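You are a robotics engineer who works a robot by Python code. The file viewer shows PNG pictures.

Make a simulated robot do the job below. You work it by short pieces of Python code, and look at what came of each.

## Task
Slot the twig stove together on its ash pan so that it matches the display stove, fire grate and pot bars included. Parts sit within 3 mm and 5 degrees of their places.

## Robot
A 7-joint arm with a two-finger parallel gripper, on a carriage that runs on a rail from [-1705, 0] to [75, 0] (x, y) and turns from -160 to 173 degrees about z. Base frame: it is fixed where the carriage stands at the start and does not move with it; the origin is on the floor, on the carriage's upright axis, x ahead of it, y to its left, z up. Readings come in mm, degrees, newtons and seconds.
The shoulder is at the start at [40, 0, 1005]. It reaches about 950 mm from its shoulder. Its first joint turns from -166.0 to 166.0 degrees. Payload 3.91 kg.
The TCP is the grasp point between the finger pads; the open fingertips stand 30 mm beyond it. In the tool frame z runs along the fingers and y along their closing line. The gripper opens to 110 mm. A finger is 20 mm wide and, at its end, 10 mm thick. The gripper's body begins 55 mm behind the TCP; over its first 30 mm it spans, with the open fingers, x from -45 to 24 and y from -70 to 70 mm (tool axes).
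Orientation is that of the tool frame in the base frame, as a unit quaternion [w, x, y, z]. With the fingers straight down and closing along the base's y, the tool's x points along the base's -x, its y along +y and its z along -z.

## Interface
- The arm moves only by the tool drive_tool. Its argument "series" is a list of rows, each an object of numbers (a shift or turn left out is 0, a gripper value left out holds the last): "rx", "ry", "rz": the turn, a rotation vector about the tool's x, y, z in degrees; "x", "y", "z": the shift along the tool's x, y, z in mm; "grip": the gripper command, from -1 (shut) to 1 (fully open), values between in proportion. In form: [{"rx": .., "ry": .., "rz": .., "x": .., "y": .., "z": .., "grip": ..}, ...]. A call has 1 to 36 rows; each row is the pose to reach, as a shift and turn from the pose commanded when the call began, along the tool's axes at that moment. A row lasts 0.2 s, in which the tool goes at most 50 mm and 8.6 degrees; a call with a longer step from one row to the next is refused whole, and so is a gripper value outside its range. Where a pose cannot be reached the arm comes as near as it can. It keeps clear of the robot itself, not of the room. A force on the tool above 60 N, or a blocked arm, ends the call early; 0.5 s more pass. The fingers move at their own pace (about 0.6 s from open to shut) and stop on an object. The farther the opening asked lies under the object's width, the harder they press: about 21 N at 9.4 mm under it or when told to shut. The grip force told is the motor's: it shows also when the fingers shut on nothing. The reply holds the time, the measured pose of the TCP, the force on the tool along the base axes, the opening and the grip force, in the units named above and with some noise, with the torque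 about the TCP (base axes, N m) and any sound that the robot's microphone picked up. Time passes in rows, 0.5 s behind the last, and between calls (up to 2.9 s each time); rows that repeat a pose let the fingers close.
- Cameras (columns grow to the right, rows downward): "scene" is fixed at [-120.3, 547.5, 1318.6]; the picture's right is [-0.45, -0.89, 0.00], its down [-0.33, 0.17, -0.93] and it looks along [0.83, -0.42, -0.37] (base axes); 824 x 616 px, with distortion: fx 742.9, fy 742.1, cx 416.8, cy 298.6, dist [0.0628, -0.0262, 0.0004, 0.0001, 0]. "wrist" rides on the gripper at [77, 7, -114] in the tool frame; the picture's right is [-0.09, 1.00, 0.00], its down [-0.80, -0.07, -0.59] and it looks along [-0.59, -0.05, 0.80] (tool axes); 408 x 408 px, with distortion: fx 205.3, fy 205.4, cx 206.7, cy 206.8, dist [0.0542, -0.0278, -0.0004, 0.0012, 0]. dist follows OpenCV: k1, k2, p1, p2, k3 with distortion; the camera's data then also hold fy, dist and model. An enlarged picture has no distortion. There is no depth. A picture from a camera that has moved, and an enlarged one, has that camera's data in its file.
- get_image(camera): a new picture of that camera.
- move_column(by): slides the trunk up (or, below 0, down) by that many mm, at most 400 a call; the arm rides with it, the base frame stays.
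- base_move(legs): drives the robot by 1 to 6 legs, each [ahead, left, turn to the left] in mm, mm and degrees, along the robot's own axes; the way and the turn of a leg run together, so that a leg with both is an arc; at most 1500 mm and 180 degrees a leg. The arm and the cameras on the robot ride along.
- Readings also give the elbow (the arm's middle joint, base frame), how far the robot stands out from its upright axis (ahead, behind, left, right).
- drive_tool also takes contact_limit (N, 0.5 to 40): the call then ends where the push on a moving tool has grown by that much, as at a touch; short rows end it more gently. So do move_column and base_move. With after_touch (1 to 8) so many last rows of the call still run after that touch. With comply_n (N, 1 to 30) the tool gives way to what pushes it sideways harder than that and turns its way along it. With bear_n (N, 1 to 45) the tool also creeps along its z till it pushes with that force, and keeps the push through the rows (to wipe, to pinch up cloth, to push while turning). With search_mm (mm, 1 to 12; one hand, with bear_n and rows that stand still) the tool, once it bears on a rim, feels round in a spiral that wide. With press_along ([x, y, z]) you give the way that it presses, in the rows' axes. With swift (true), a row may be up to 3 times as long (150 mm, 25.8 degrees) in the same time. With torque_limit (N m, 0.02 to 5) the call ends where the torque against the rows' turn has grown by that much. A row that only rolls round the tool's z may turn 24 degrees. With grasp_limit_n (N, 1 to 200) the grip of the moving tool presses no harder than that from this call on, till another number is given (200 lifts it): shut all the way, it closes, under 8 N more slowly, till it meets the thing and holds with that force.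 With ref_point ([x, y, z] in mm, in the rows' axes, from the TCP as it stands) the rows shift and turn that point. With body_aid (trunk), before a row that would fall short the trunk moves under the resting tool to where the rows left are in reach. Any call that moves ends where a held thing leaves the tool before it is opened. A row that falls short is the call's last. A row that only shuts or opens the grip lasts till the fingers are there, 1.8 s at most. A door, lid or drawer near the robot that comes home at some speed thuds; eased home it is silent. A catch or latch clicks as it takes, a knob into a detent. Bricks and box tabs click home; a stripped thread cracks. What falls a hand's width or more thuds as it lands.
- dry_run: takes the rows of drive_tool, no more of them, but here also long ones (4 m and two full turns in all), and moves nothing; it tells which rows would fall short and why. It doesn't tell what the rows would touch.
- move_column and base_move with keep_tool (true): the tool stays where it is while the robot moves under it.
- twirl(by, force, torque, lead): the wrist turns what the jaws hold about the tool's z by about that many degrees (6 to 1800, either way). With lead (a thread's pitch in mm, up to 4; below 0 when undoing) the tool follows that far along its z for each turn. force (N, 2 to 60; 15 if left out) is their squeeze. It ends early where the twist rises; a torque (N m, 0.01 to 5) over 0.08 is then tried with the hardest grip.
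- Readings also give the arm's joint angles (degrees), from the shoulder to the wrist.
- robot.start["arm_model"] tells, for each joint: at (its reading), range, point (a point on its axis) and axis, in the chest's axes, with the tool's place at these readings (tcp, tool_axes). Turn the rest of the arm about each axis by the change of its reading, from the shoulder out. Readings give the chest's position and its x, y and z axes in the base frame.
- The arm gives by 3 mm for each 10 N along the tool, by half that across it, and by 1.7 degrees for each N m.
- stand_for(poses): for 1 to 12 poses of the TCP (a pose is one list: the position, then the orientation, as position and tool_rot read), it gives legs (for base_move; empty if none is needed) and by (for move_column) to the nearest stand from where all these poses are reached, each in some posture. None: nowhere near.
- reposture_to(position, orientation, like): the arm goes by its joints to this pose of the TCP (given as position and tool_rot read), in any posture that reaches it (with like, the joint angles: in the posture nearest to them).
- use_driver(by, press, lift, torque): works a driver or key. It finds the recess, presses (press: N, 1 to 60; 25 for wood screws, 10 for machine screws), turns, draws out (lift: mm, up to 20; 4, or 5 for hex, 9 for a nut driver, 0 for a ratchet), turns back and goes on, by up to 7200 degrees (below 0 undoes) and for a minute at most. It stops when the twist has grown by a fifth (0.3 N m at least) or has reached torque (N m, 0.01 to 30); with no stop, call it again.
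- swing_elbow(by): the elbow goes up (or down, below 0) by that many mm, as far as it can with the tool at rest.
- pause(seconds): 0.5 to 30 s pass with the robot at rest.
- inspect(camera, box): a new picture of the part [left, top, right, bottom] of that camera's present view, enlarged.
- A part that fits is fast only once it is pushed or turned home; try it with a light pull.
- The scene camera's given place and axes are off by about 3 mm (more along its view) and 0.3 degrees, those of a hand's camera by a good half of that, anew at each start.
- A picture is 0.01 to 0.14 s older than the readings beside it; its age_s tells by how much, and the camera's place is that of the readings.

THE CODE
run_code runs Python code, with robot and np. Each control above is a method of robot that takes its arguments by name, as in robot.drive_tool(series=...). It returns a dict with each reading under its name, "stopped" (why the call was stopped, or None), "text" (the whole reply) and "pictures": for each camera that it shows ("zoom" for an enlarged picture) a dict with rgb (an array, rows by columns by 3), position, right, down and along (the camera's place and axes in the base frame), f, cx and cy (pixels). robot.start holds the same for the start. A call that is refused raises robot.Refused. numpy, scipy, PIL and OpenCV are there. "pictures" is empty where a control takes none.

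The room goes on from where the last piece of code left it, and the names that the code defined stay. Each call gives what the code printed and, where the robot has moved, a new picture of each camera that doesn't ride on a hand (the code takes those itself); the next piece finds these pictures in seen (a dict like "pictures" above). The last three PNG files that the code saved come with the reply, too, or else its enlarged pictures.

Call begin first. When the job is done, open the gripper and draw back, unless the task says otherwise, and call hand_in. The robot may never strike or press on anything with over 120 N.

Request:
begin()

```text
The code runs in /workdir/runs/start0.
time: 0.0
position: [397.3, -6.7, 1158.7]
tool_rot: [0.0, -0.001, 1.0, 0.0]
wrist_force: [0.5, -0.3, -0.1]
torque: [-0.01, 0.0, 0.02]
gripper_width: 109.9
grip_force: 0.0
joint angles: [-6.1, -6.4, -6.4, 106.0, -0.7, 80.3, -0.1]
elbow: [37.0, -3.4, 1386.2]
trunk travel left (down, up): [-450.0, 140.0]
robot x, y, heading: [2.8, -1.7, 0.1]
stands out: [442.0, 1915.0, 253.0, 209.0]
chest position: [0.4, 0.5, 1005.8]
chest axes: [[1.0, 0.0, 0.0], [0.0, 1.0, 0.0], [0.0, 0.0, 1.0]]
at 0 s; pictures: scene
```

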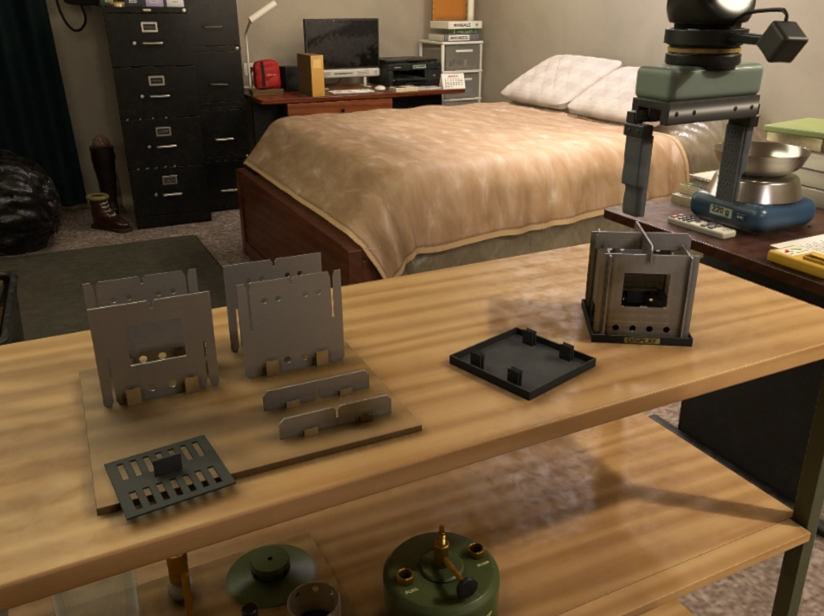

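```python
import pprint
print(robot.start.keys())
pprint.pprint(robot.start['arm_model'])
print(robot.start['text'])
r=robot.inspect(camera='scene', box=[560,200,730,360])
print({k:v for k,v in r['pictures']['zoom'].items() if k!='rgb'}, r['pictures']['zoom']['rgb'].shape)
r=robot.inspect(camera='scene', box=[70,240,240,420])
r=robot.inspect(camera='scene', box=[210,240,410,450])
```

```text
dict_keys(['stopped', 'text', 'time', 'position', 'tool_rot', 'wrist_force', 'torque', 'gripper_width', 'grip_force', 'joint angles', 'elbow', 'trunk travel left (down, up)', 'robot x, y, heading', 'stands out', 'chest position', 'chest axes', 'pictures', 'arm_model'])
{'at': [-6.05, -6.39, -6.35, 106.01, -0.71, 80.33, -0.14],
 'axis': [[0.0, 0.0, -1.0],
          [-0.1055, 0.9944, 0.0],
          [-0.1106, -0.0117, 0.9938],
          [0.0045, 0.9999, 0.0123],
          [0.9858, -0.0024, -0.1679],
          [0.0024, 1.0, 0.0001],
          [0.0001, 0.0001, -1.0]],
 'point': [[40.0, 0.0, -160.0],
           [40.0, 0.0, 0.0],
           [27.4, -1.3, 113.3],
           [35.5, -4.7, 381.8],
           [155.4, -5.4, 399.7],
           [396.8, -6.0, 358.7],
           [396.8, -6.0, 288.7]],
 'range': [[-164.0, 164.0],
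           [-84.0, 118.0],
           [-147.0, 147.0],
           [2.0, 147.0],
           [-164.0, 164.0],
           [-115.0, 115.0],
           [-172.0, 172.0]],
 'slides': [False, False, False, False, False, False, False],
 'tcp': [396.8, -6.0, 153.7],
 'tool_axes': [[-1.0, 0.0, -0.0001],
               [0.0, 1.0, 0.0001],
               [0.0001, 0.0001, -1.0]]}
time: 0.0
position: [397.3, -6.7, 1158.7]
tool_rot: [0.0, -0.001, 1.0, 0.0]
wrist_force: [0.5, -0.3, -0.1]
torque: [-0.01, 0.0, 0.02]
gripper_width: 109.9
grip_force: 0.0
joint angles: [-6.1, -6.4, -6.4, 106.0, -0.7, 80.3, -0.1]
elbow: [37.0, -3.4, 1386.2]
trunk travel left (down, up): [-450.0, 140.0]
robot x, y, heading: [2.8, -1.7, 0.1]
stands out: [442.0, 1915.0, 253.0, 209.0]
chest position: [0.4, 0.5, 1005.8]
chest axes: [[1.0, 0.0, 0.0], [0.0, 1.0, 0.0], [0.0, 0.0, 1.0]]
{'position': array([-120.3,  547.5, 1318.6]), 'right': array([-0.4515, -0.8923,  0.    ]), 'down': array([-0.3322,  0.1681, -0.9281]), 'along': array([ 0.8282, -0.419 , -0.3723]), 'f': 2853.1, 'cx': -457.5, 'cy': 377.7, 'age_s': 0.059} (613, 824, 3)
at 0 s; pictures: 002_zoom.png, 003_zoom.png, 004_zoom.png
```

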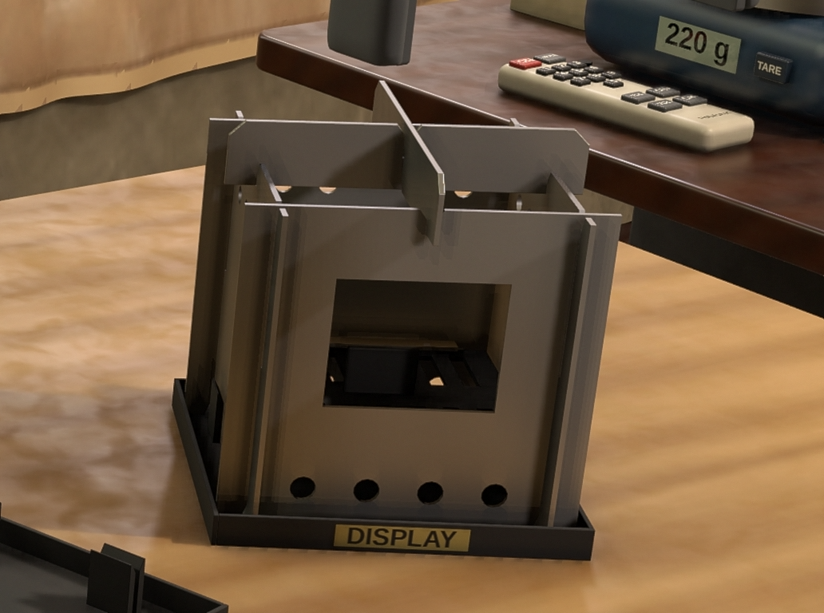

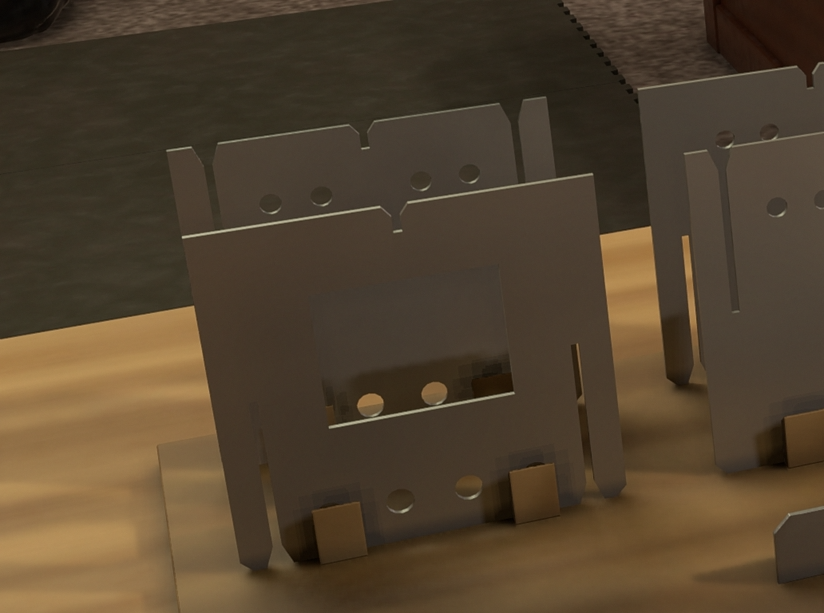

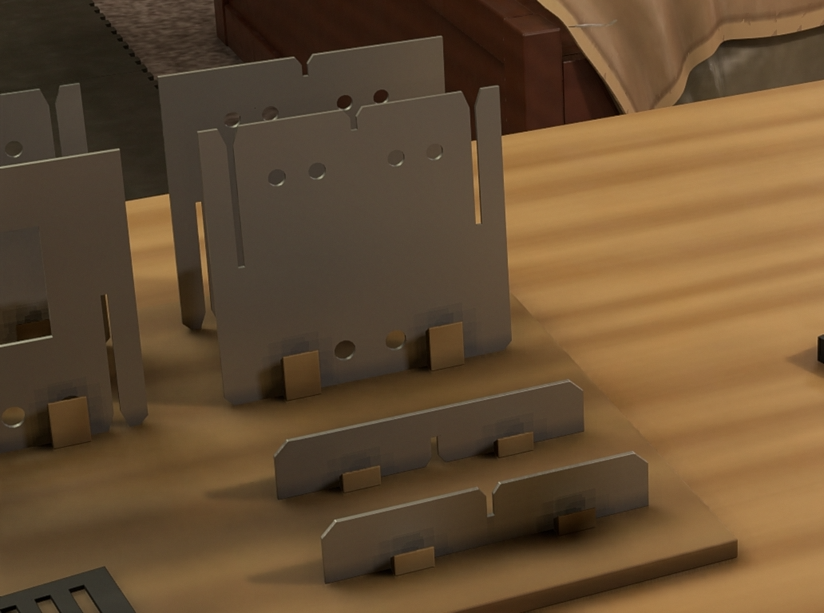

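```python
r=robot.inspect(camera='scene', box=[440,300,610,410])
r=robot.inspect(camera='scene', box=[90,410,250,530])
r=robot.get_image(camera='wrist')
p=r['pictures']['wrist']
print({k:v for k,v in p.items() if k!='rgb'})
from PIL import Image
Image.fromarray(p['rgb']).resize((816,816),Image.LANCZOS).save('w.png')
import os; print(os.listdir('.'))
```

```text
{'position': array([3.1910e+02, 6.0000e-01, 1.2745e+03]), 'right': array([ 0.088 ,  0.9961, -0.001 ]), 'down': array([ 0.8013, -0.0702,  0.594 ]), 'along': array([ 0.5916, -0.053 , -0.8045]), 'f': 205.3, 'cx': 206.7, 'cy': 206.8, 'fy': 205.4, 'dist': array([ 0.0542, -0.0278, -0.0004,  0.0012,  0.    ]), 'model': 'radial', 'age_s': 0.044}
['now.json', '.link', '.new', '.mark', 'w.png', '.shown', 'printed.txt', 'pics']
at 0 s; pictures: w.png
```

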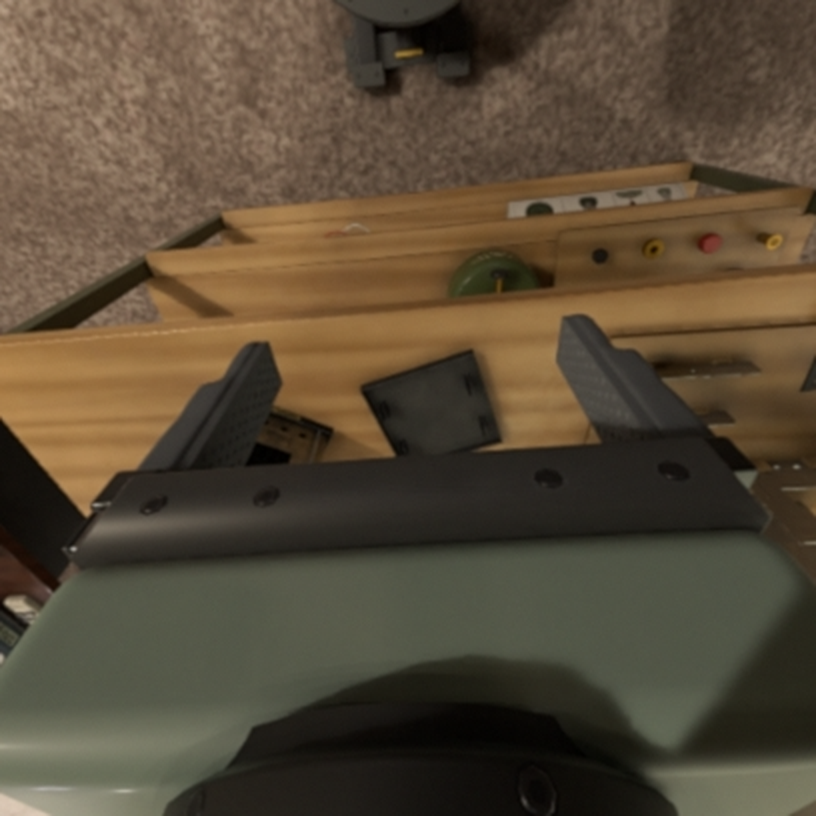

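```python
print(os.listdir('pics'), os.getcwd())
r=robot.inspect(camera='scene', box=[440,300,610,410])
r=robot.inspect(camera='scene', box=[90,410,250,530])
print(robot.start['pictures'].keys())
print({k:v for k,v in robot.start['pictures']['scene'].items() if k!='rgb'})
```

```text
['001_scene.png', '007_wrist.png', '004_zoom.png', '000_scene.png', '003_zoom.json', '005_zoom.png', '007_wrist.json', '002_zoom.json', '000_wrist.json', '000_scene.json', '000_wrist.png', '006_zoom.json', '006_zoom.png', '004_zoom.json', '003_zoom.png', '002_zoom.png', '005_zoom.json', '001_scene.json'] /workdir/runs/start0
dict_keys(['scene', 'wrist'])
{'position': array([-120.3,  547.5, 1318.6]), 'right': array([-0.4515, -0.8923,  0.    ]), 'down': array([-0.3322,  0.1681, -0.9281]), 'along': array([ 0.8282, -0.419 , -0.3723]), 'f': 742.9, 'cx': 416.8, 'cy': 298.6, 'fy': 742.1, 'dist': array([ 0.0628, -0.0262,  0.0004,  0.0001,  0.    ]), 'model': 'radial', 'age_s': 0.059}
at 0 s; pictures: 008_zoom.png, 009_zoom.png
```

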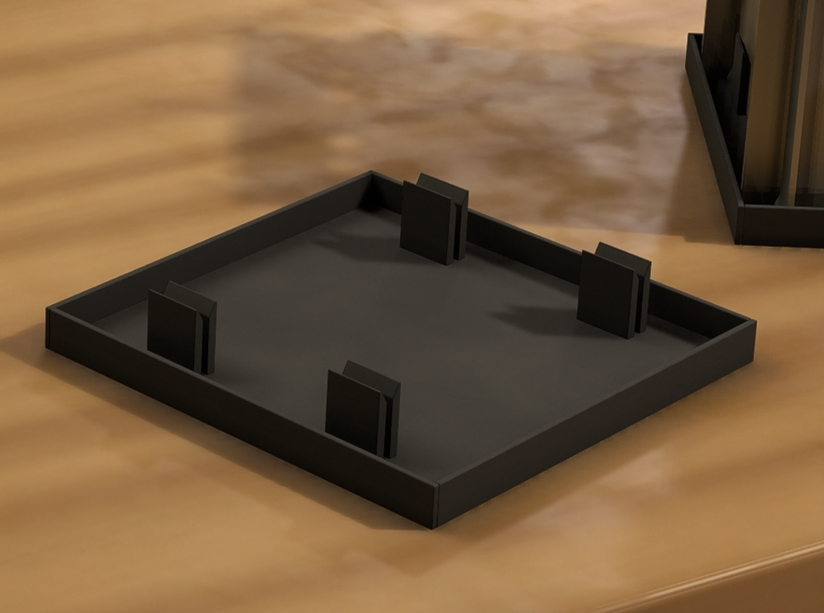

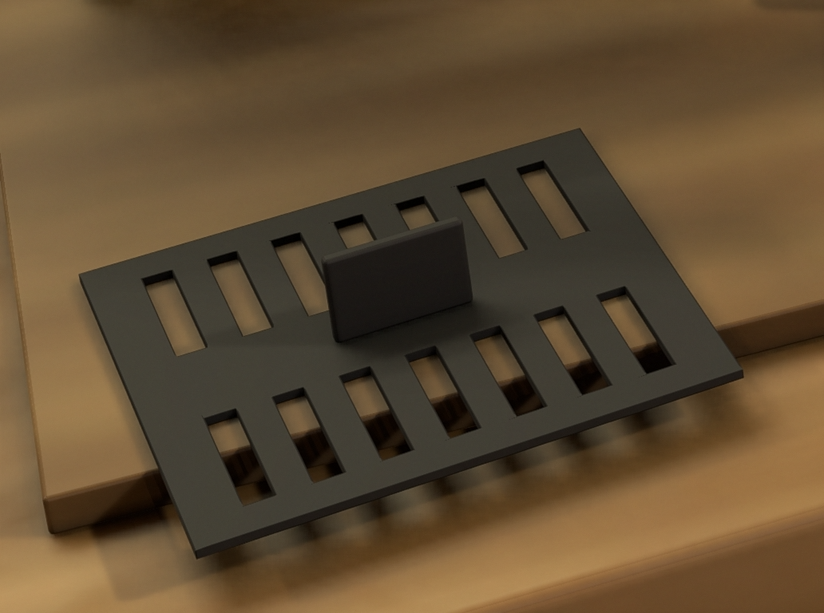

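```python
src = r'''
import numpy as np, cv2, json
from PIL import Image, ImageDraw
from scipy.spatial.transform import Rotation as Rot
from scipy.optimize import least_squares
np.set_printoptions(precision=2, suppress=True, linewidth=160)
def q2R(q): return Rot.from_quat([q[1],q[2],q[3],q[0]]).as_matrix()
def R2q(R):
    q=Rot.from_matrix(R).as_quat(); return [float(q[3]),float(q[0]),float(q[1]),float(q[2])]
def Rz(a): return Rot.from_euler('z',a,degrees=True).as_matrix()
def Ry(a): return Rot.from_euler('y',a,degrees=True).as_matrix()
def Rx(a): return Rot.from_euler('x',a,degrees=True).as_matrix()
RD=np.array([[-1,0,0],[0,1,0],[0,0,-1.]])
def Rdown(yaw): return Rz(yaw)@RD
def camK(c):
    return np.array([[c['f'],0,c['cx']],[0,c.get('fy',c['f']),c['cy']],[0,0,1.]]), np.array(c.get('dist',np.zeros(5)),float)
def camR(c):
    M=np.array([c['right'],c['down'],c['along']],float)
    U,S,V=np.linalg.svd(M); return U@V
def proj(c,P):
    P=np.atleast_2d(np.array(P,float)); K,d=camK(c)
    X=(P-np.array(c['position']))@camR(c).T
    uv,_=cv2.projectPoints(X.reshape(-1,1,3),np.zeros(3),np.zeros(3),K,d)
    return uv.reshape(-1,2)
def ray(c,uv):
    K,d=camK(c)
    n=cv2.undistortPointsIter(np.array(uv,float).reshape(-1,1,2),K,d,None,None,(cv2.TERM_CRITERIA_COUNT|cv2.TERM_CRITERIA_EPS,50,1e-9)).reshape(-1,2)
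    v=np.c_[n,np.ones(len(n))]@camR(c)
    return v/np.linalg.norm(v,axis=1)[:,None]
def onz(c,uv,z):
    v=ray(c,uv); o=np.array(c['position'],float)
    t=(z-o[2])/v[:,2]
    return o+v*t[:,None]
def onplane(c,uv,p0,n):
    v=ray(c,uv); o=np.array(c['position'],float); n=np.array(n,float)
    t=((np.array(p0)-o)@n)/(v@n)
    return o+v*t[:,None]
def tri(obs):
    A=np.zeros((3,3));b=np.zeros(3)
    for c,uv in obs:
        v=ray(c,uv)[0]; M=np.eye(3)-np.outer(v,v); A+=M; b+=M@np.array(c['position'])
    P=np.linalg.solve(A,b)
    res=[float(np.linalg.norm(np.cross(ray(c,uv)[0],P-np.array(c['position'])))) for c,uv in obs]
    return P,np.round(res,2)
'''
open('h.py','w').write(src); exec(src)
def loadpic(name):
    c=json.load(open('pics/'+name+'.json')); c['rgb']=np.array(Image.open('pics/'+name+'.png').convert('RGB')); return c
print(open('pics/008_zoom.json').read())
zp=loadpic('008_zoom'); w0=loadpic('007_wrist')
# pan corners (top of rim)
print(tri([(zp,[47,307]),(w0,[500/2,441/2])]))
print(tri([(zp,[437,485]),(w0,[472/2,350/2])]))
print(tri([(zp,[756,320]),(w0,[361/2,386/2])]))
for i in range(3):
    r=robot.pause(seconds=0.5); print(r['position'],r['tool_rot'],r['wrist_force'],r['torque'])
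print(r['text'])
```

```text
{"position": [-120.3, 547.5, 1318.6], "right": [-0.4515, -0.8923, 0.0], "down": [-0.3322, 0.1681, -0.9281], "along": [0.8282, -0.419, -0.3723], "f": 3617.4, "cx": -112.8, "cy": 32.1, "age_s": 0.059}
(array([684.69,  85.64, 858.9 ]), array([4.49, 4.49]))
(array([544.11,  48.98, 862.47]), array([4.39, 4.39]))
(array([578.06, -82.17, 865.75]), array([4.18, 4.18]))
[397.3, -6.7, 1158.7] [0.0, -0.001, 1.0, 0.0] [-0.3, 0.1, -0.4] [0.03, -0.03, 0.01]
[397.3, -6.7, 1158.7] [0.0, -0.001, 1.0, 0.0] [0.3, 0.6, -0.8] [0.05, -0.01, -0.03]
[397.3, -6.7, 1158.7] [0.0, -0.001, 1.0, 0.0] [-0.3, -0.3, 0.2] [0.01, 0.0, 0.03]
time: 1.5
position: [397.3, -6.7, 1158.7]
tool_rot: [0.0, -0.001, 1.0, 0.0]
wrist_force: [-0.3, -0.3, 0.2]
mean force: [-0.05, 0.45, 0.04]
torque: [0.01, 0.0, 0.03]
gripper_width: 109.9
grip_force: 0.1
joint angles: [-6.1, -6.4, -6.4, 106.0, -0.7, 80.3, -0.1]
elbow: [34.9, -4.9, 1388.3]
trunk travel left (down, up): [-450.0, 140.0]
robot x, y, heading: [2.8, -1.7, 0.1]
stands out: [442.0, 1915.0, 253.0, 209.0]
chest position: [0.4, 0.5, 1005.8]
chest axes: [[1.0, 0.0, 0.0], [0.0, 1.0, 0.0], [0.0, 0.0, 1.0]]
at 2 s; pictures: scene
```

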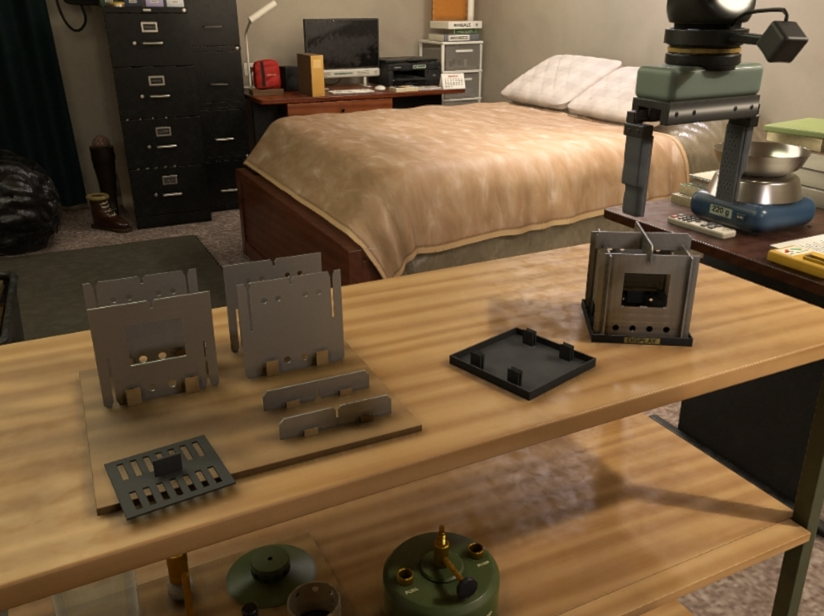

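```python
zd=loadpic('002_zoom'); z1=loadpic('003_zoom'); z2=loadpic('004_zoom'); zg=loadpic('009_zoom')
print('pan',onz(zp,[[47,348],[435,528],[754,360]],850))
print('disp',onz(zd,[[174,412],[211,544],[592,560]],850))
print('board',onz(zg,[[50,532]],850),onz(z2,[[737,557]],850))
print('door',onz(z1,[[255,571],[612,496]],858))
print('side',onz(z2,[[232,405],[510,346]],858))
print('bars',onz(z2,[[277,498],[584,431],[324,583],[648,504]],858))
print('grate',onz(zg,[[80,274],[580,128],[744,371],[196,551]],861))
a,b=onz(z2,[[232,405],[510,346]],858); n=np.cross(b-a,[0,0,1]); n/=np.linalg.norm(n)
print(onplane(z2,[[199,131],[498,86]],a,n))
a,b=onz(zd,[[211,544],[592,560]],850); n=np.cross(b-a,[0,0,1]); n/=np.linalg.norm(n)
print(n,onplane(zd,[[245,203],[620,215]],a-n*np.sign(n[0])*-15,n))
```

```text
pan [[685.11  88.83 850.  ]
 [549.71  49.3  850.  ]
 [587.95 -86.54 850.  ]]
disp [[ 764.73 -203.42  850.  ]
 [ 652.28 -131.97  850.  ]
 [ 575.48 -252.12  850.  ]]
board [[556.68 552.82 850.  ]] [[548.18 202.8  850.  ]]
door [[754.89 522.17 858.  ]
 [753.38 395.75 858.  ]]
side [[752.27 353.   858.  ]
 [751.24 219.61 858.  ]]
bars [[663.3  357.95 858.  ]
 [658.67 221.55 858.  ]
 [592.25 359.81 858.  ]
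 [589.52 222.83 858.  ]]
grate [[627.8  538.67 861.  ]
 [637.62 433.7  861.  ]
 [532.   423.82 861.  ]
 [522.59 528.98 861.  ]]
[[752.29 355.98 990.14]
 [751.24 220.3  988.98]]
[-0.84  0.54  0.  ] [[ 663.44 -142.36  983.27]
 [ 590.39 -256.65  983.13]]
at 2 s; pictures: none, as the robot has not moved
```

```python
print('rear right',onz(z2,[[195,330]],858))
print('rear right top',onz(z2,[[159,76],[442,37]],990))
print('rear left top',onz(z1,[[167,150],[547,97]],990))
print('door top',onz(z1,[[182,237],[593,174]],990))
def pose(p,R): return [float(x) for x in p]+R2q(R)
for name,p in [('door',[754,459,975]),('sideR',[752,288,975]),('rearR',[825,288,975]),('rearL',[825,459,975]),('grate',[580,480,890]),('pan',[636,0,975])]:
    for yaw in (90,-90):
        r=robot.stand_for(poses=[pose(p,Rdown(yaw))])
        print(name,yaw,r['text'] if isinstance(r,dict) else r)
```

```text
rear right [[835.88 348.67 858.  ]]
rear right top [[831.13 354.39 990.  ]
 [826.31 219.67 990.  ]]
rear left top [[840.99 524.42 990.  ]
 [837.1  388.57 990.  ]]
door top [[749.82 526.73 990.  ]
 [746.32 390.87 990.  ]]
door 90 legs: None
by: None
door -90 legs: None
by: None
sideR 90 legs: [[79.2, 0.0, 0.0]]
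by: 100.0
sideR -90 legs: [[79.2, 0.0, 0.0]]
by: 100.0
rearR 90 legs: None
by: None
rearR -90 legs: None
by: None
rearL 90 legs: None
by: None
rearL -90 legs: None
by: None
grate 90 legs: [[79.2, 0.0, 0.0]]
by: 0.0
grate -90 legs: [[79.2, 0.0, 0.0]]
by: 0.0
pan 90 legs: [[79.2, 0.0, 0.0]]
by: 0.0
pan -90 legs: [[79.2, 0.0, 0.0]]
by: 0.0
at 2 s; pictures: scene
```

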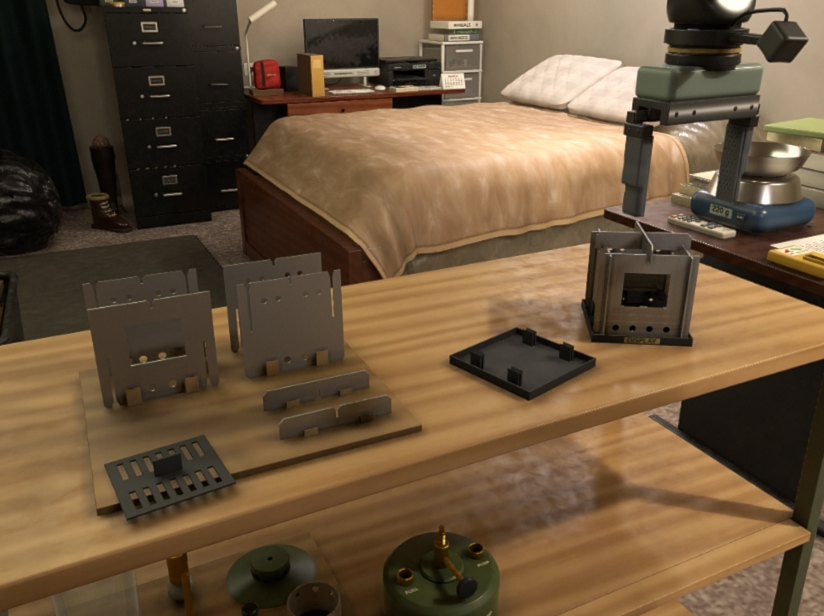

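```python
src2 = r'''
ST={}
def upd(r):
    if 'position' in r:
        ST['p']=np.array(r['position'],float); ST['R']=q2R(r['tool_rot']); ST['r']=r
    return r
def show(r=None):
    r=r or ST['r']
    print('t',r.get('time'),'p',r['position'],'q',r['tool_rot'],'F',r.get('mean force',r['wrist_force']),'T',r['torque'],'w',r['gripper_width'],'gf',r['grip_force'],'j',r['joint angles'],'stop',r['stopped'])
    ex=[l for l in r['text'].split('\n') if not any(l.startswith(k) for k in ['time','position','tool_rot','wrist_force','mean force','torque','gripper_width','grip_force','joint angles','elbow','trunk travel','robot x','stands out','chest'])]
    if ex: print('   ',ex)
def rows_to(p,R,step=35,astep=7,grip=None,p0=None,R0=None,smooth=True,hold=0):
    p0=ST['p'] if p0 is None else p0; R0=ST['R'] if R0 is None else R0
    d=R0.T@(np.array(p,float)-p0); rv=Rot.from_matrix(R0.T@R).as_rotvec(degrees=True)
    n=max(1,int(np.ceil(max(np.linalg.norm(d)/step,np.linalg.norm(rv)/astep))))
    if smooth and n>=2:
        fr=np.r_[0.3,0.65,np.ones(n-1),0.65,0.3]; fr=np.cumsum(fr)/fr.sum()
    else: fr=np.arange(1,n+1)/n
    fr=np.r_[fr,np.ones(hold)]
    rows=[]
    for f in fr:
        row=dict(zip(['x','y','z','rx','ry','rz'],[float(v) for v in np.r_[d*f,rv*f]]))
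        if grip is not None: row['grip']=float(grip)
        rows.append(row)
    return rows
def goto(p,R=None,step=35,astep=7,grip=None,quiet=False,hold=0,**kw):
    R=ST['R'] if R is None else R
    p=np.array(p,float)
    rows=rows_to(p,R,step,astep,grip,hold=hold)
    if len(rows)>36:
        pm=(ST['p']+p)/2; Rm=ST['R']@Rot.from_rotvec(Rot.from_matrix(ST['R'].T@R).as_rotvec()/2).as_matrix()
        r=goto(pm,Rm,step,astep,grip,True,**kw)
        if r['stopped']: show(r); return r
        return goto(p,R,step,astep,grip,quiet,hold,**kw)
    r=upd(robot.drive_tool(series=rows,**kw))
    if not quiet or r['stopped']:
        show(r); print('    err',ST['p']-p,Rot.from_matrix(ST['R']@R.T).as_rotvec(degrees=True))
    return r
def dry(p,R):
    d=ST['R'].T@(np.array(p,float)-ST['p']); rv=Rot.from_matrix(ST['R'].T@R).as_rotvec(degrees=True)
    return robot.dry_run(series=[dict(zip(['x','y','z','rx','ry','rz'],[float(v) for v in np.r_[d,rv]]))])['text']
def gw(w): return w/55.-1
def setgrip(w,n=1,**kw):
    r=upd(robot.drive_tool(series=[{'grip':float(gw(w))}]*n,**kw)); show(r); return r
def wshot():
    c=robot.get_image(camera='wrist')['pictures']['wrist']; c['tp']=ST['p'].copy(); c['tR']=ST['R'].copy(); return c
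def zoom(cam,box):
    c=robot.inspect(camera=cam,box=[int(round(b)) for b in box])['pictures']['zoom']; c['tp']=ST['p'].copy(); c['tR']=ST['R'].copy(); c['cam']=cam; return c
def save(c,name,s=1,gamma=1.0):
    a=c['rgb'] if isinstance(c,dict) else c
    if gamma!=1: a=(255*(a/255.)**gamma).astype(np.uint8)
    im=Image.fromarray(a)
    if s!=1: im=im.resize((int(im.width*s),int(im.height*s)),Image.LANCZOS)
    im.save(name)
'''
open('h2.py','w').write(src2); exec(src2)
r=upd(robot.base_move(legs=[[75,0,0]])); print(r['text'])
r=upd(robot.move_column(by=100)); print(r['text'])
```

```text
time: 2.7
position: [470.7, -6.4, 1158.6]
tool_rot: [0.0, -0.001, 1.0, 0.0]
wrist_force: [0.4, -0.1, -0.5]
torque: [-0.01, 0.0, 0.0]
gripper_width: 109.9
grip_force: 0.1
joint angles: [-6.1, -6.4, -6.4, 106.0, -0.7, 80.3, -0.1]
elbow: [109.1, -4.3, 1390.6]
trunk travel left (down, up): [-450.0, 140.0]
robot x, y, heading: [73.4, 1.7, 0.2]
stands out: [442.0, 1990.0, 253.0, 209.0]
chest position: [74.5, 0.1, 1003.3]
chest axes: [[1.0, 0.0, -0.0002], [0.0, 1.0, 0.0], [0.0002, 0.0, 1.0]]
time: 4.5
position: [472.2, -6.1, 1257.5]
tool_rot: [0.0, -0.001, 1.0, 0.0]
wrist_force: [-0.5, -0.7, 1.2]
torque: [0.0, 0.01, -0.01]
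gripper_width: 109.9
grip_force: 0.1
joint angles: [-6.1, -6.4, -6.4, 106.2, -0.7, 80.2, -0.1]
elbow: [111.8, -4.6, 1488.8]
trunk travel left (down, up): [-550.0, 40.0]
robot x, y, heading: [73.7, 1.7, 0.2]
stands out: [442.0, 1990.0, 253.0, 209.0]
chest position: [74.6, 1.5, 1104.7]
chest axes: [[1.0, 0.0, 0.0], [0.0, 1.0, 0.0], [0.0, 0.0, 1.0]]
at 4 s; pictures: scene
```

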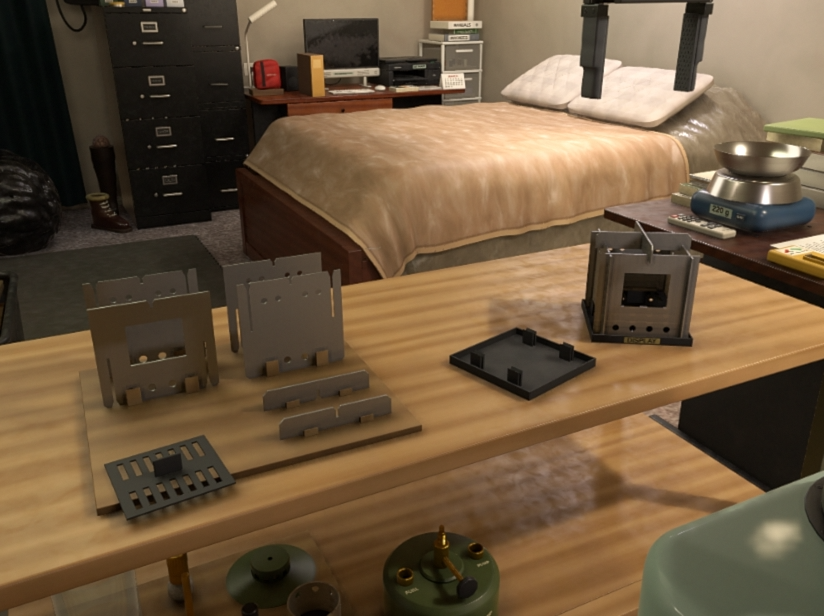

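```python
goto([700,-215,1100],Rdown(0))
c=wshot(); save(c,'w.png',2)
print(c['tR'].T@(c['position']-c['tp']), camR(c)@c['tR'])
uv=proj(c,[[670,-228,930]])[0]; print(uv)
V={}
V['d1']=zoom('wrist',[uv[0]-75,uv[1]-75,uv[0]+75,uv[1]+75]); save(V['d1'],'a.png',1,0.7); print(V['d1']['rgb'].shape)
```

```text
t 7.6 p [698.6, -216.0, 1100.6] q [0.0, -0.001, 1.0, 0.0] F [-0.4, 0.2, -0.4] T [-0.05, 0.0, 0.01] w 109.9 gf 0.1 j [13.0, 39.5, -12.7, 68.5, 8.4, 73.0, -25.4] stop None
    ["joints allow a turn about the tool's z of: [220.0, -160.0]"]
    err [-1.4 -1.   0.6] [0.   0.   0.11]
[  76.99    7.45 -115.4 ] [[-0.09  1.   -0.  ]
 [-0.8  -0.07 -0.59]
 [-0.59 -0.05  0.8 ]]
[194.7  102.96]
(408, 408, 3)
at 8 s; pictures: scene, w.png, a.png
```

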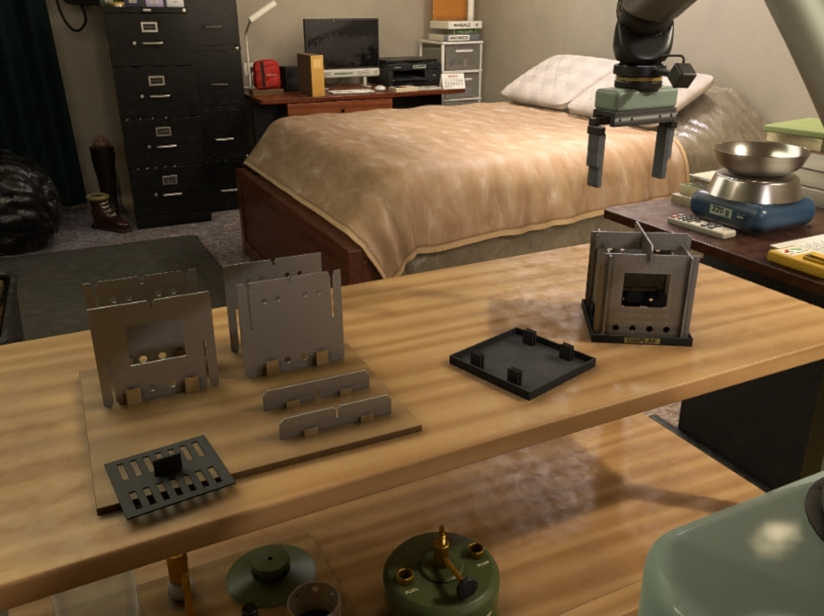

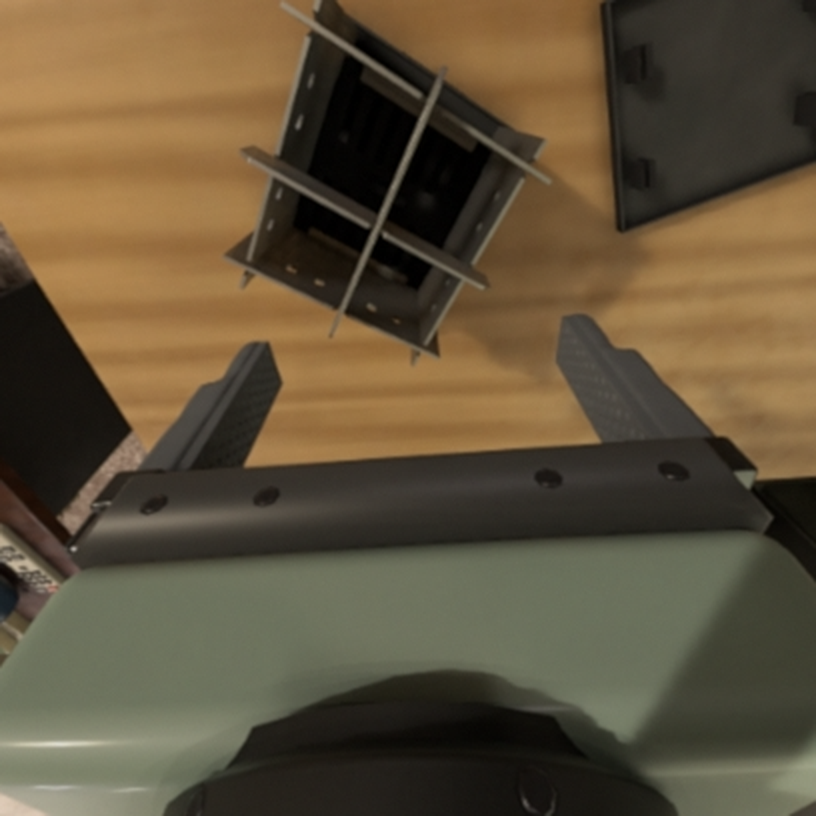

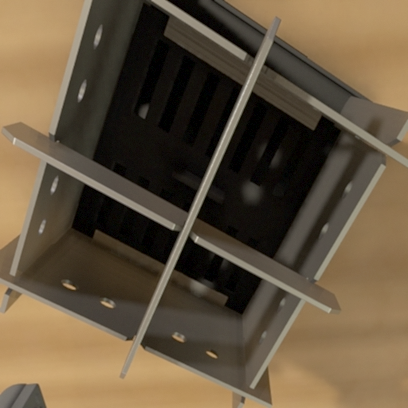

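```python
import time
src3=r'''
def mosaic(cam,box,scale=5.0):
    W,H=(408,408) if cam=='wrist' else (824,616)
    l,t,r_,b=box; l=max(l,0);t=max(t,0);r_=min(r_,W);b=min(b,H)
    tw,th=W/scale,H/scale
    nx=max(1,int(np.ceil((r_-l-tw)/(tw*0.88)))+1); ny=max(1,int(np.ceil((b-t-th)/(th*0.88)))+1)
    xs=np.linspace(l,max(l,r_-tw),nx); ys=np.linspace(t,max(t,b-th),ny)
    tiles=[zoom(cam,[min(x,W-round(tw)),min(y,H-round(th)),min(x,W-round(tw))+round(tw),min(y,H-round(th))+round(th)]) for y in np.floor(ys) for x in np.floor(xs)]
    f=np.median([c['f'] for c in tiles])
    x0=min(-c['cx']/c['f'] for c in tiles); x1=max((c['rgb'].shape[1]-1-c['cx'])/c['f'] for c in tiles)
    y0=min(-c['cy']/c['f'] for c in tiles); y1=max((c['rgb'].shape[0]-1-c['cy'])/c['f'] for c in tiles)
    w,h=int((x1-x0)*f),int((y1-y0)*f); cx,cy=-x0*f,-y0*f
    acc=np.zeros((h,w,3));wt=np.zeros((h,w))
    for c in tiles:
        s=f/c['f']; M=np.array([[s,0,cx-s*c['cx']],[0,s,cy-s*c['cy']]])
        hh,ww=c['rgb'].shape[:2]
        m=np.minimum.outer(np.minimum(np.arange(hh),np.arange(hh)[::-1]),np.minimum(np.arange(ww),np.arange(ww)[::-1])).astype(np.float32)
        m=np.clip(m-1,0,30)
        a=cv2.warpAffine(c['rgb'].astype(np.float32),M,(w,h),flags=cv2.INTER_CUBIC); mm=cv2.warpAffine(m,M,(w,h))
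        acc+=a*mm[...,None]; wt+=mm
    out={k:v for k,v in tiles[0].items() if k!='rgb'}
    out.update(f=f,cx=cx,cy=cy,rgb=np.clip(acc/np.maximum(wt,1e-6)[...,None],0,255).astype(np.uint8))
    out['position']=np.mean([c['position'] for c in tiles],0)
    return out
def look(cam,pts,margin=8,scale=5.0):
    c=robot.get_image(camera=cam)['pictures'][cam]
    uv=proj(c,pts)
    return mosaic(cam,[uv[:,0].min()-margin,uv[:,1].min()-margin,uv[:,0].max()+margin,uv[:,1].max()+margin],scale)
def boxpts(lo,hi): return np.array([[x,y,z] for x in (lo[0],hi[0]) for y in (lo[1],hi[1]) for z in (lo[2],hi[2])],float)
'''
open('h3.py','w').write(src3); exec(src3)
t=time.time()
V['d1']=mosaic('wrist',[105,0,285,190],5); print(time.time()-t, V['d1']['rgb'].shape)
save(V['d1'],'a.png',1,0.55)
V['sd']=zoom('scene',[575,215,712,352]); save(V['sd'],'b.png',1.4,0.55)
```

```text
7.5317652225494385 (935, 897, 3)
at 8 s; pictures: a.png, b.png
```

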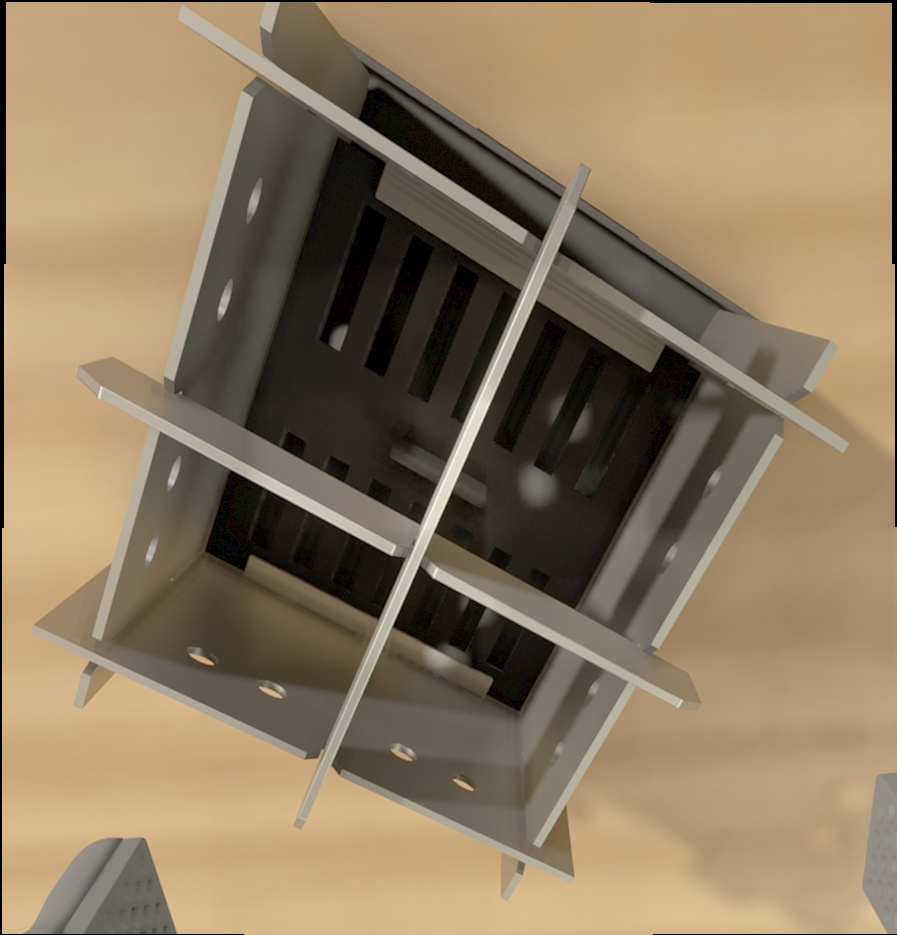

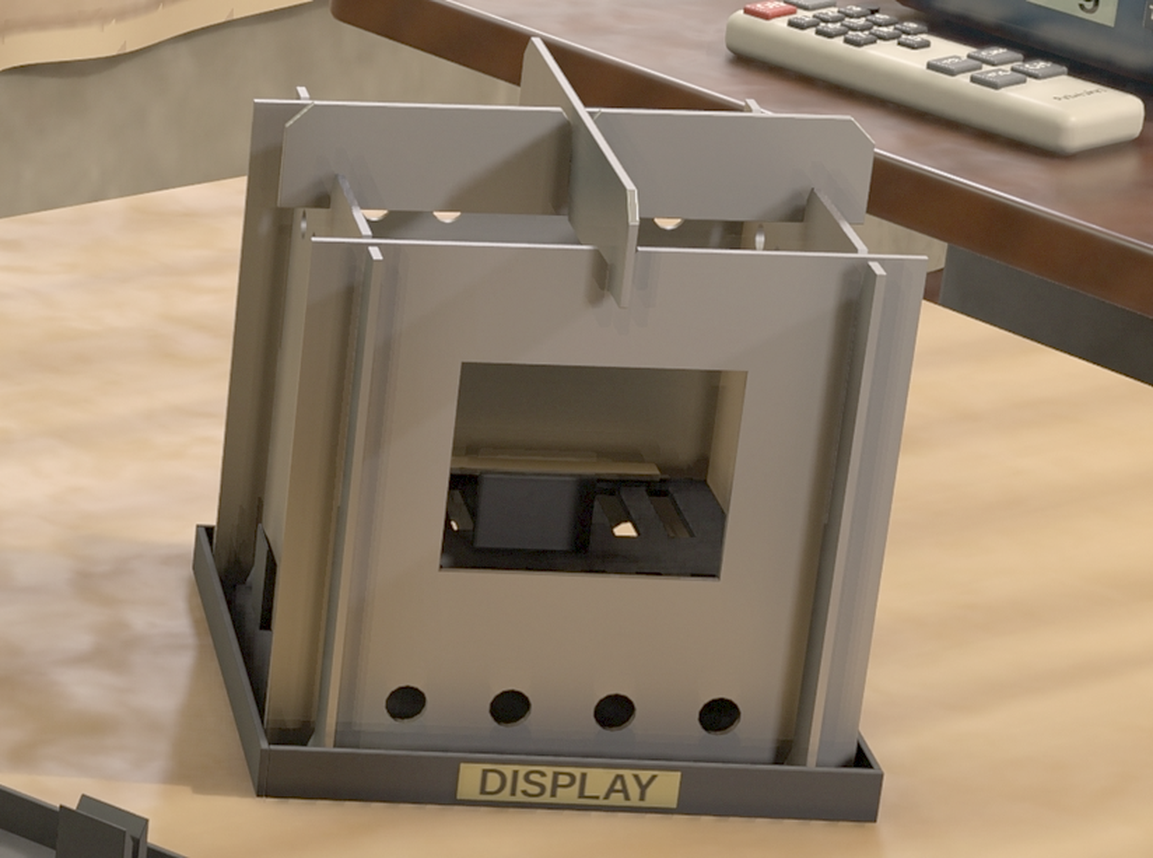

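```python
src4=r'''
CMD={}
LOG=[]
def sync():
    CMD['p']=ST['p'].copy(); CMD['R']=ST['R'].copy()
def drive(rows,**kw):
    r=upd(robot.drive_tool(series=rows,**kw))
    l=rows[-1]
    if r['stopped'] or 'short' in r['text'] or any(k in kw for k in ('bear_n','comply_n','search_mm','body_aid')):
        sync()
    else:
        CMD['p']=CMD['p']+CMD['R']@np.array([l.get(k,0) for k in 'xyz'])
        CMD['R']=CMD['R']@Rot.from_rotvec([l.get(k,0) for k in ('rx','ry','rz')],degrees=True).as_matrix()
    LOG.append((CMD['p'].copy(),CMD['R'].copy(),ST['p'].copy(),ST['R'].copy(),r['joint angles']))
    return r
def goto(p,R=None,step=35,astep=7,grip=None,quiet=False,hold=0,**kw):
    R=CMD['R'] if R is None else R
    p=np.array(p,float)
    rows=rows_to(p,R,step,astep,grip,p0=CMD['p'],R0=CMD['R'],hold=hold)
    if len(rows)>36:
        pm=(CMD['p']+p)/2; Rm=CMD['R']@Rot.from_rotvec(Rot.from_matrix(CMD['R'].T@R).as_rotvec()/2).as_matrix()
        r=goto(pm,Rm,step,astep,grip,True,**kw)
        if r['stopped']: return r
        return goto(p,R,step,astep,grip,quiet,hold,**kw)
    r=drive(rows,**kw)
    if not quiet or r['stopped']:
        show(r); print('    err',ST['p']-p,Rot.from_matrix(ST['R']@R.T).as_rotvec(degrees=True))
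    return r
def rel(d,**kw): return goto(CMD['p']+np.array(d,float),**kw)
def setgrip(w,n=1,**kw):
    r=drive([{'grip':float(gw(w))}]*n,**kw); show(r); return r
'''
open('h4.py','w').write(src4); exec(src4)
sync()
def caminfo():
    c=wshot(); o=c['tR'].T@(c['position']-c['tp']); o2=CMD['R'].T@(c['position']-CMD['p'])
    print('  cam in tool meas',o,' cmd',o2)
    return c
panpts=boxpts([545,-90,850],[725,92,880])
for k,(p,yaw) in enumerate([([690,0,1060],0),([640,45,1060],90),([640,-50,1060],-90),([660,0,980],0)]):
    goto(p,Rdown(yaw)); caminfo()
    V['p%d'%k]=look('wrist',panpts,0,4)
    print(V['p%d'%k]['rgb'].shape)
    if k<3: save(V['p%d'%k],'p%d.png'%k,1,0.55)
```

```text
t 10.0 p [691.4, 0.9, 1060.5] q [0.0, -0.001, 1.0, 0.0] F [1.3, 0.6, -0.5] T [0.0, 0.03, 0.04] w 109.9 gf 0.0 j [-6.9, 33.8, -10.0, 84.5, 6.2, 62.2, -4.4] stop None
    ["joints allow a turn about the tool's z of: [210.0, -210.0]"]
    err [1.4 0.9 0.5] [0.   0.   0.11]
  cam in tool meas [  77.49    5.35 -113.9 ]  cmd [  76.1    6.1 -114.4]
(608, 771, 3)
t 13.7 p [641.8, 47.3, 1060.5] q [0.001, -0.706, 0.708, 0.0] F [0.3, 0.0, 0.1] T [-0.02, 0.02, 0.02] w 109.9 gf 0.1 j [3.1, 27.0, 10.7, 95.9, -5.6, 57.5, -80.5] stop None
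    ["joints allow a turn about the tool's z of: [300.0, -130.0]"]
    err [1.8 2.3 0.5] [ 0.08 -0.08 -0.16]
  cam in tool meas [  77.66    7.92 -114.92]  cmd [  75.5    6.5 -115.3]
(631, 744, 3)
t 19.8 p [641.8, -49.3, 1060.7] q [-0.001, 0.709, 0.706, 0.001] F [-0.3, -0.1, 0.8] T [0.02, -0.05, 0.01] w 109.9 gf 0.1 j [-16.6, 29.5, -29.5, 95.7, 16.5, 59.1, 71.9] stop None
    ["joints allow a turn about the tool's z of: [130.0, -300.0]"]
    err [1.8 0.7 0.7] [ 0.16  0.   -0.24]
  cam in tool meas [  78.05    5.07 -115.98]  cmd [  78.4    7.2 -116.9]
(627, 741, 3)
t 23.2 p [661.0, 1.0, 979.6] q [0.0, 0.003, 1.0, -0.001] F [-0.1, -0.1, 0.5] T [-0.01, -0.01, -0.01] w 109.9 gf 0.1 j [-5.8, 35.6, -7.6, 95.6, 5.6, 49.3, -3.8] stop None
    ["joints allow a turn about the tool's z of: [210.0, -220.0]"]
    err [ 1.   1.  -0.4] [-0.11  0.   -0.34]
  cam in tool meas [  75.45    7.21 -117.22]  cmd [  74.4    8.9 -116.8]
(792, 999, 3)
at 23 s; pictures: scene, p0.png, p1.png, p2.png
```

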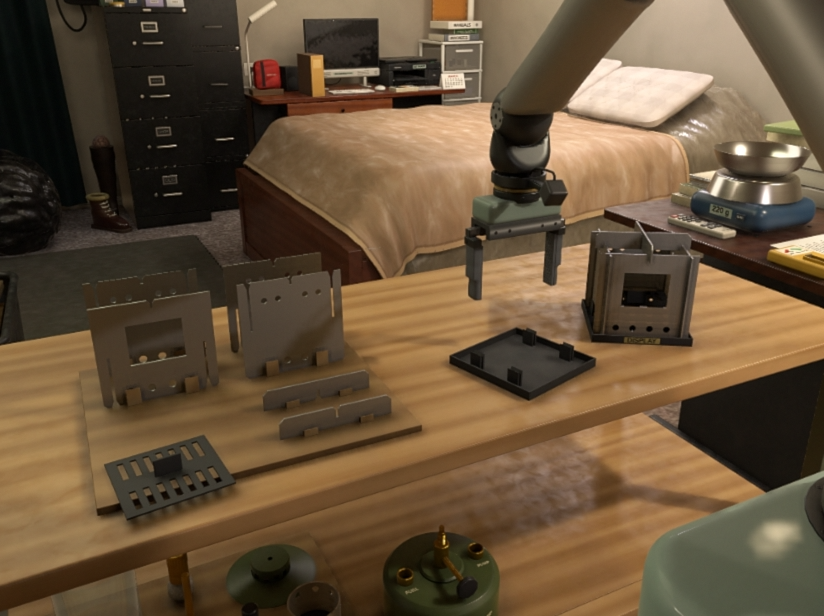

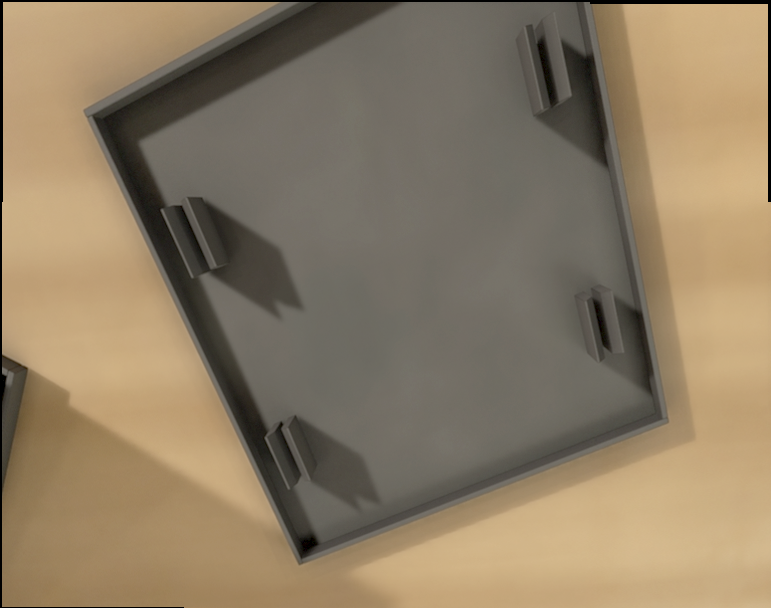

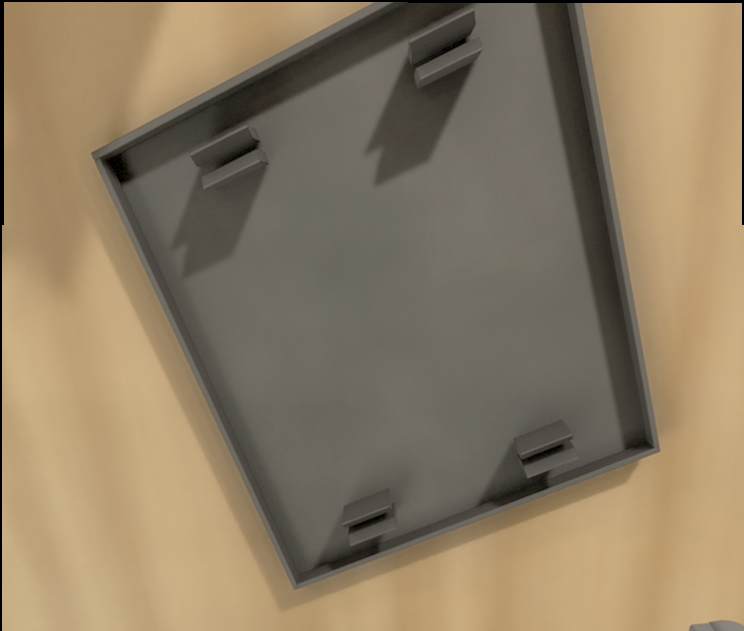

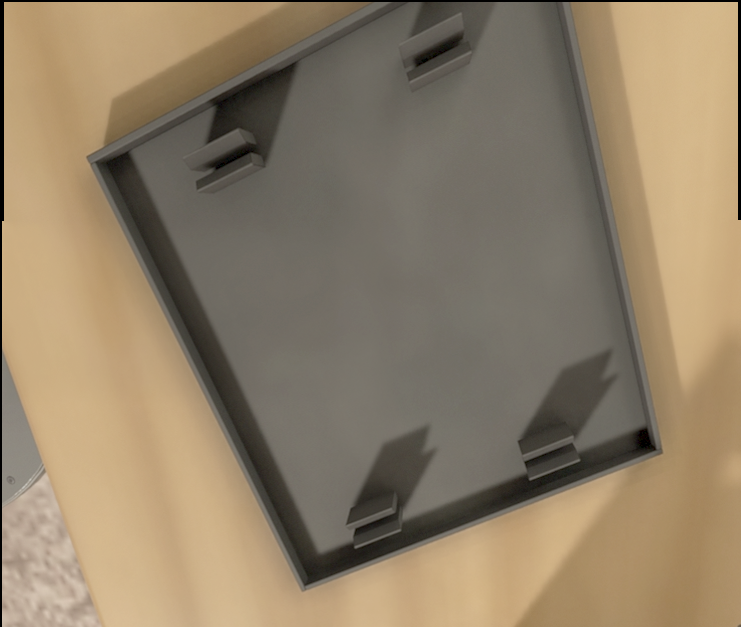

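```python
def offs(n=8):
    d=np.array([l[2]-l[0] for l in LOG[-n:]]); return d.mean(0)
def tag(c):
    c['cp']=CMD['p'].copy(); c['cR']=CMD['R'].copy(); return c
for k,l in enumerate(LOG): V['p%d'%k]['cp']=l[0]; V['p%d'%k]['cR']=l[1]
V['d1']['cp']=np.array([698.6,-216,1100.6]); V['d1']['cR']=V['d1']['tR']
goto([660,0,1080],Rdown(0))
R1=Rx(15)@Rdown(90)
print(R1[:,2]); print(dry([780,250,1075],R1))
goto([780,250,1075],R1); c=caminfo(); save(c,'w.png',2)
```

```text
t 24.8 p [662.4, 0.5, 1081.7] q [-0.001, 0.004, 1.0, -0.002] F [0.1, -0.3, 0.7] T [0.01, 0.02, -0.01] w 109.9 gf 0.1 j [-6.1, 28.3, -8.3, 90.2, 4.2, 62.0, -2.7] stop None
    ["joints allow a turn about the tool's z of: [210.0, -220.0]"]
    err [2.4 0.5 1.7] [-0.23  0.11 -0.46]
[ 0.    0.26 -0.97]
every row is in reach
t 28.5 p [782.1, 251.0, 1076.6] q [0.092, -0.699, 0.704, 0.092] F [-0.5, -0.3, 1.1] T [0.0, 0.0, 0.02] w 109.9 gf 0.1 j [-9.9, 56.1, 18.0, 43.3, -0.7, 76.7, -70.1] stop None
    ["joints allow a turn about the tool's z of: [260.0, -110.0]"]
    err [2.1 1.  1.6] [-0.06  0.05 -0.4 ]
  cam in tool meas [  77.89    7.65 -115.58]  cmd [  76.33    6.2  -116.94]
at 28 s; pictures: scene, w.png
```

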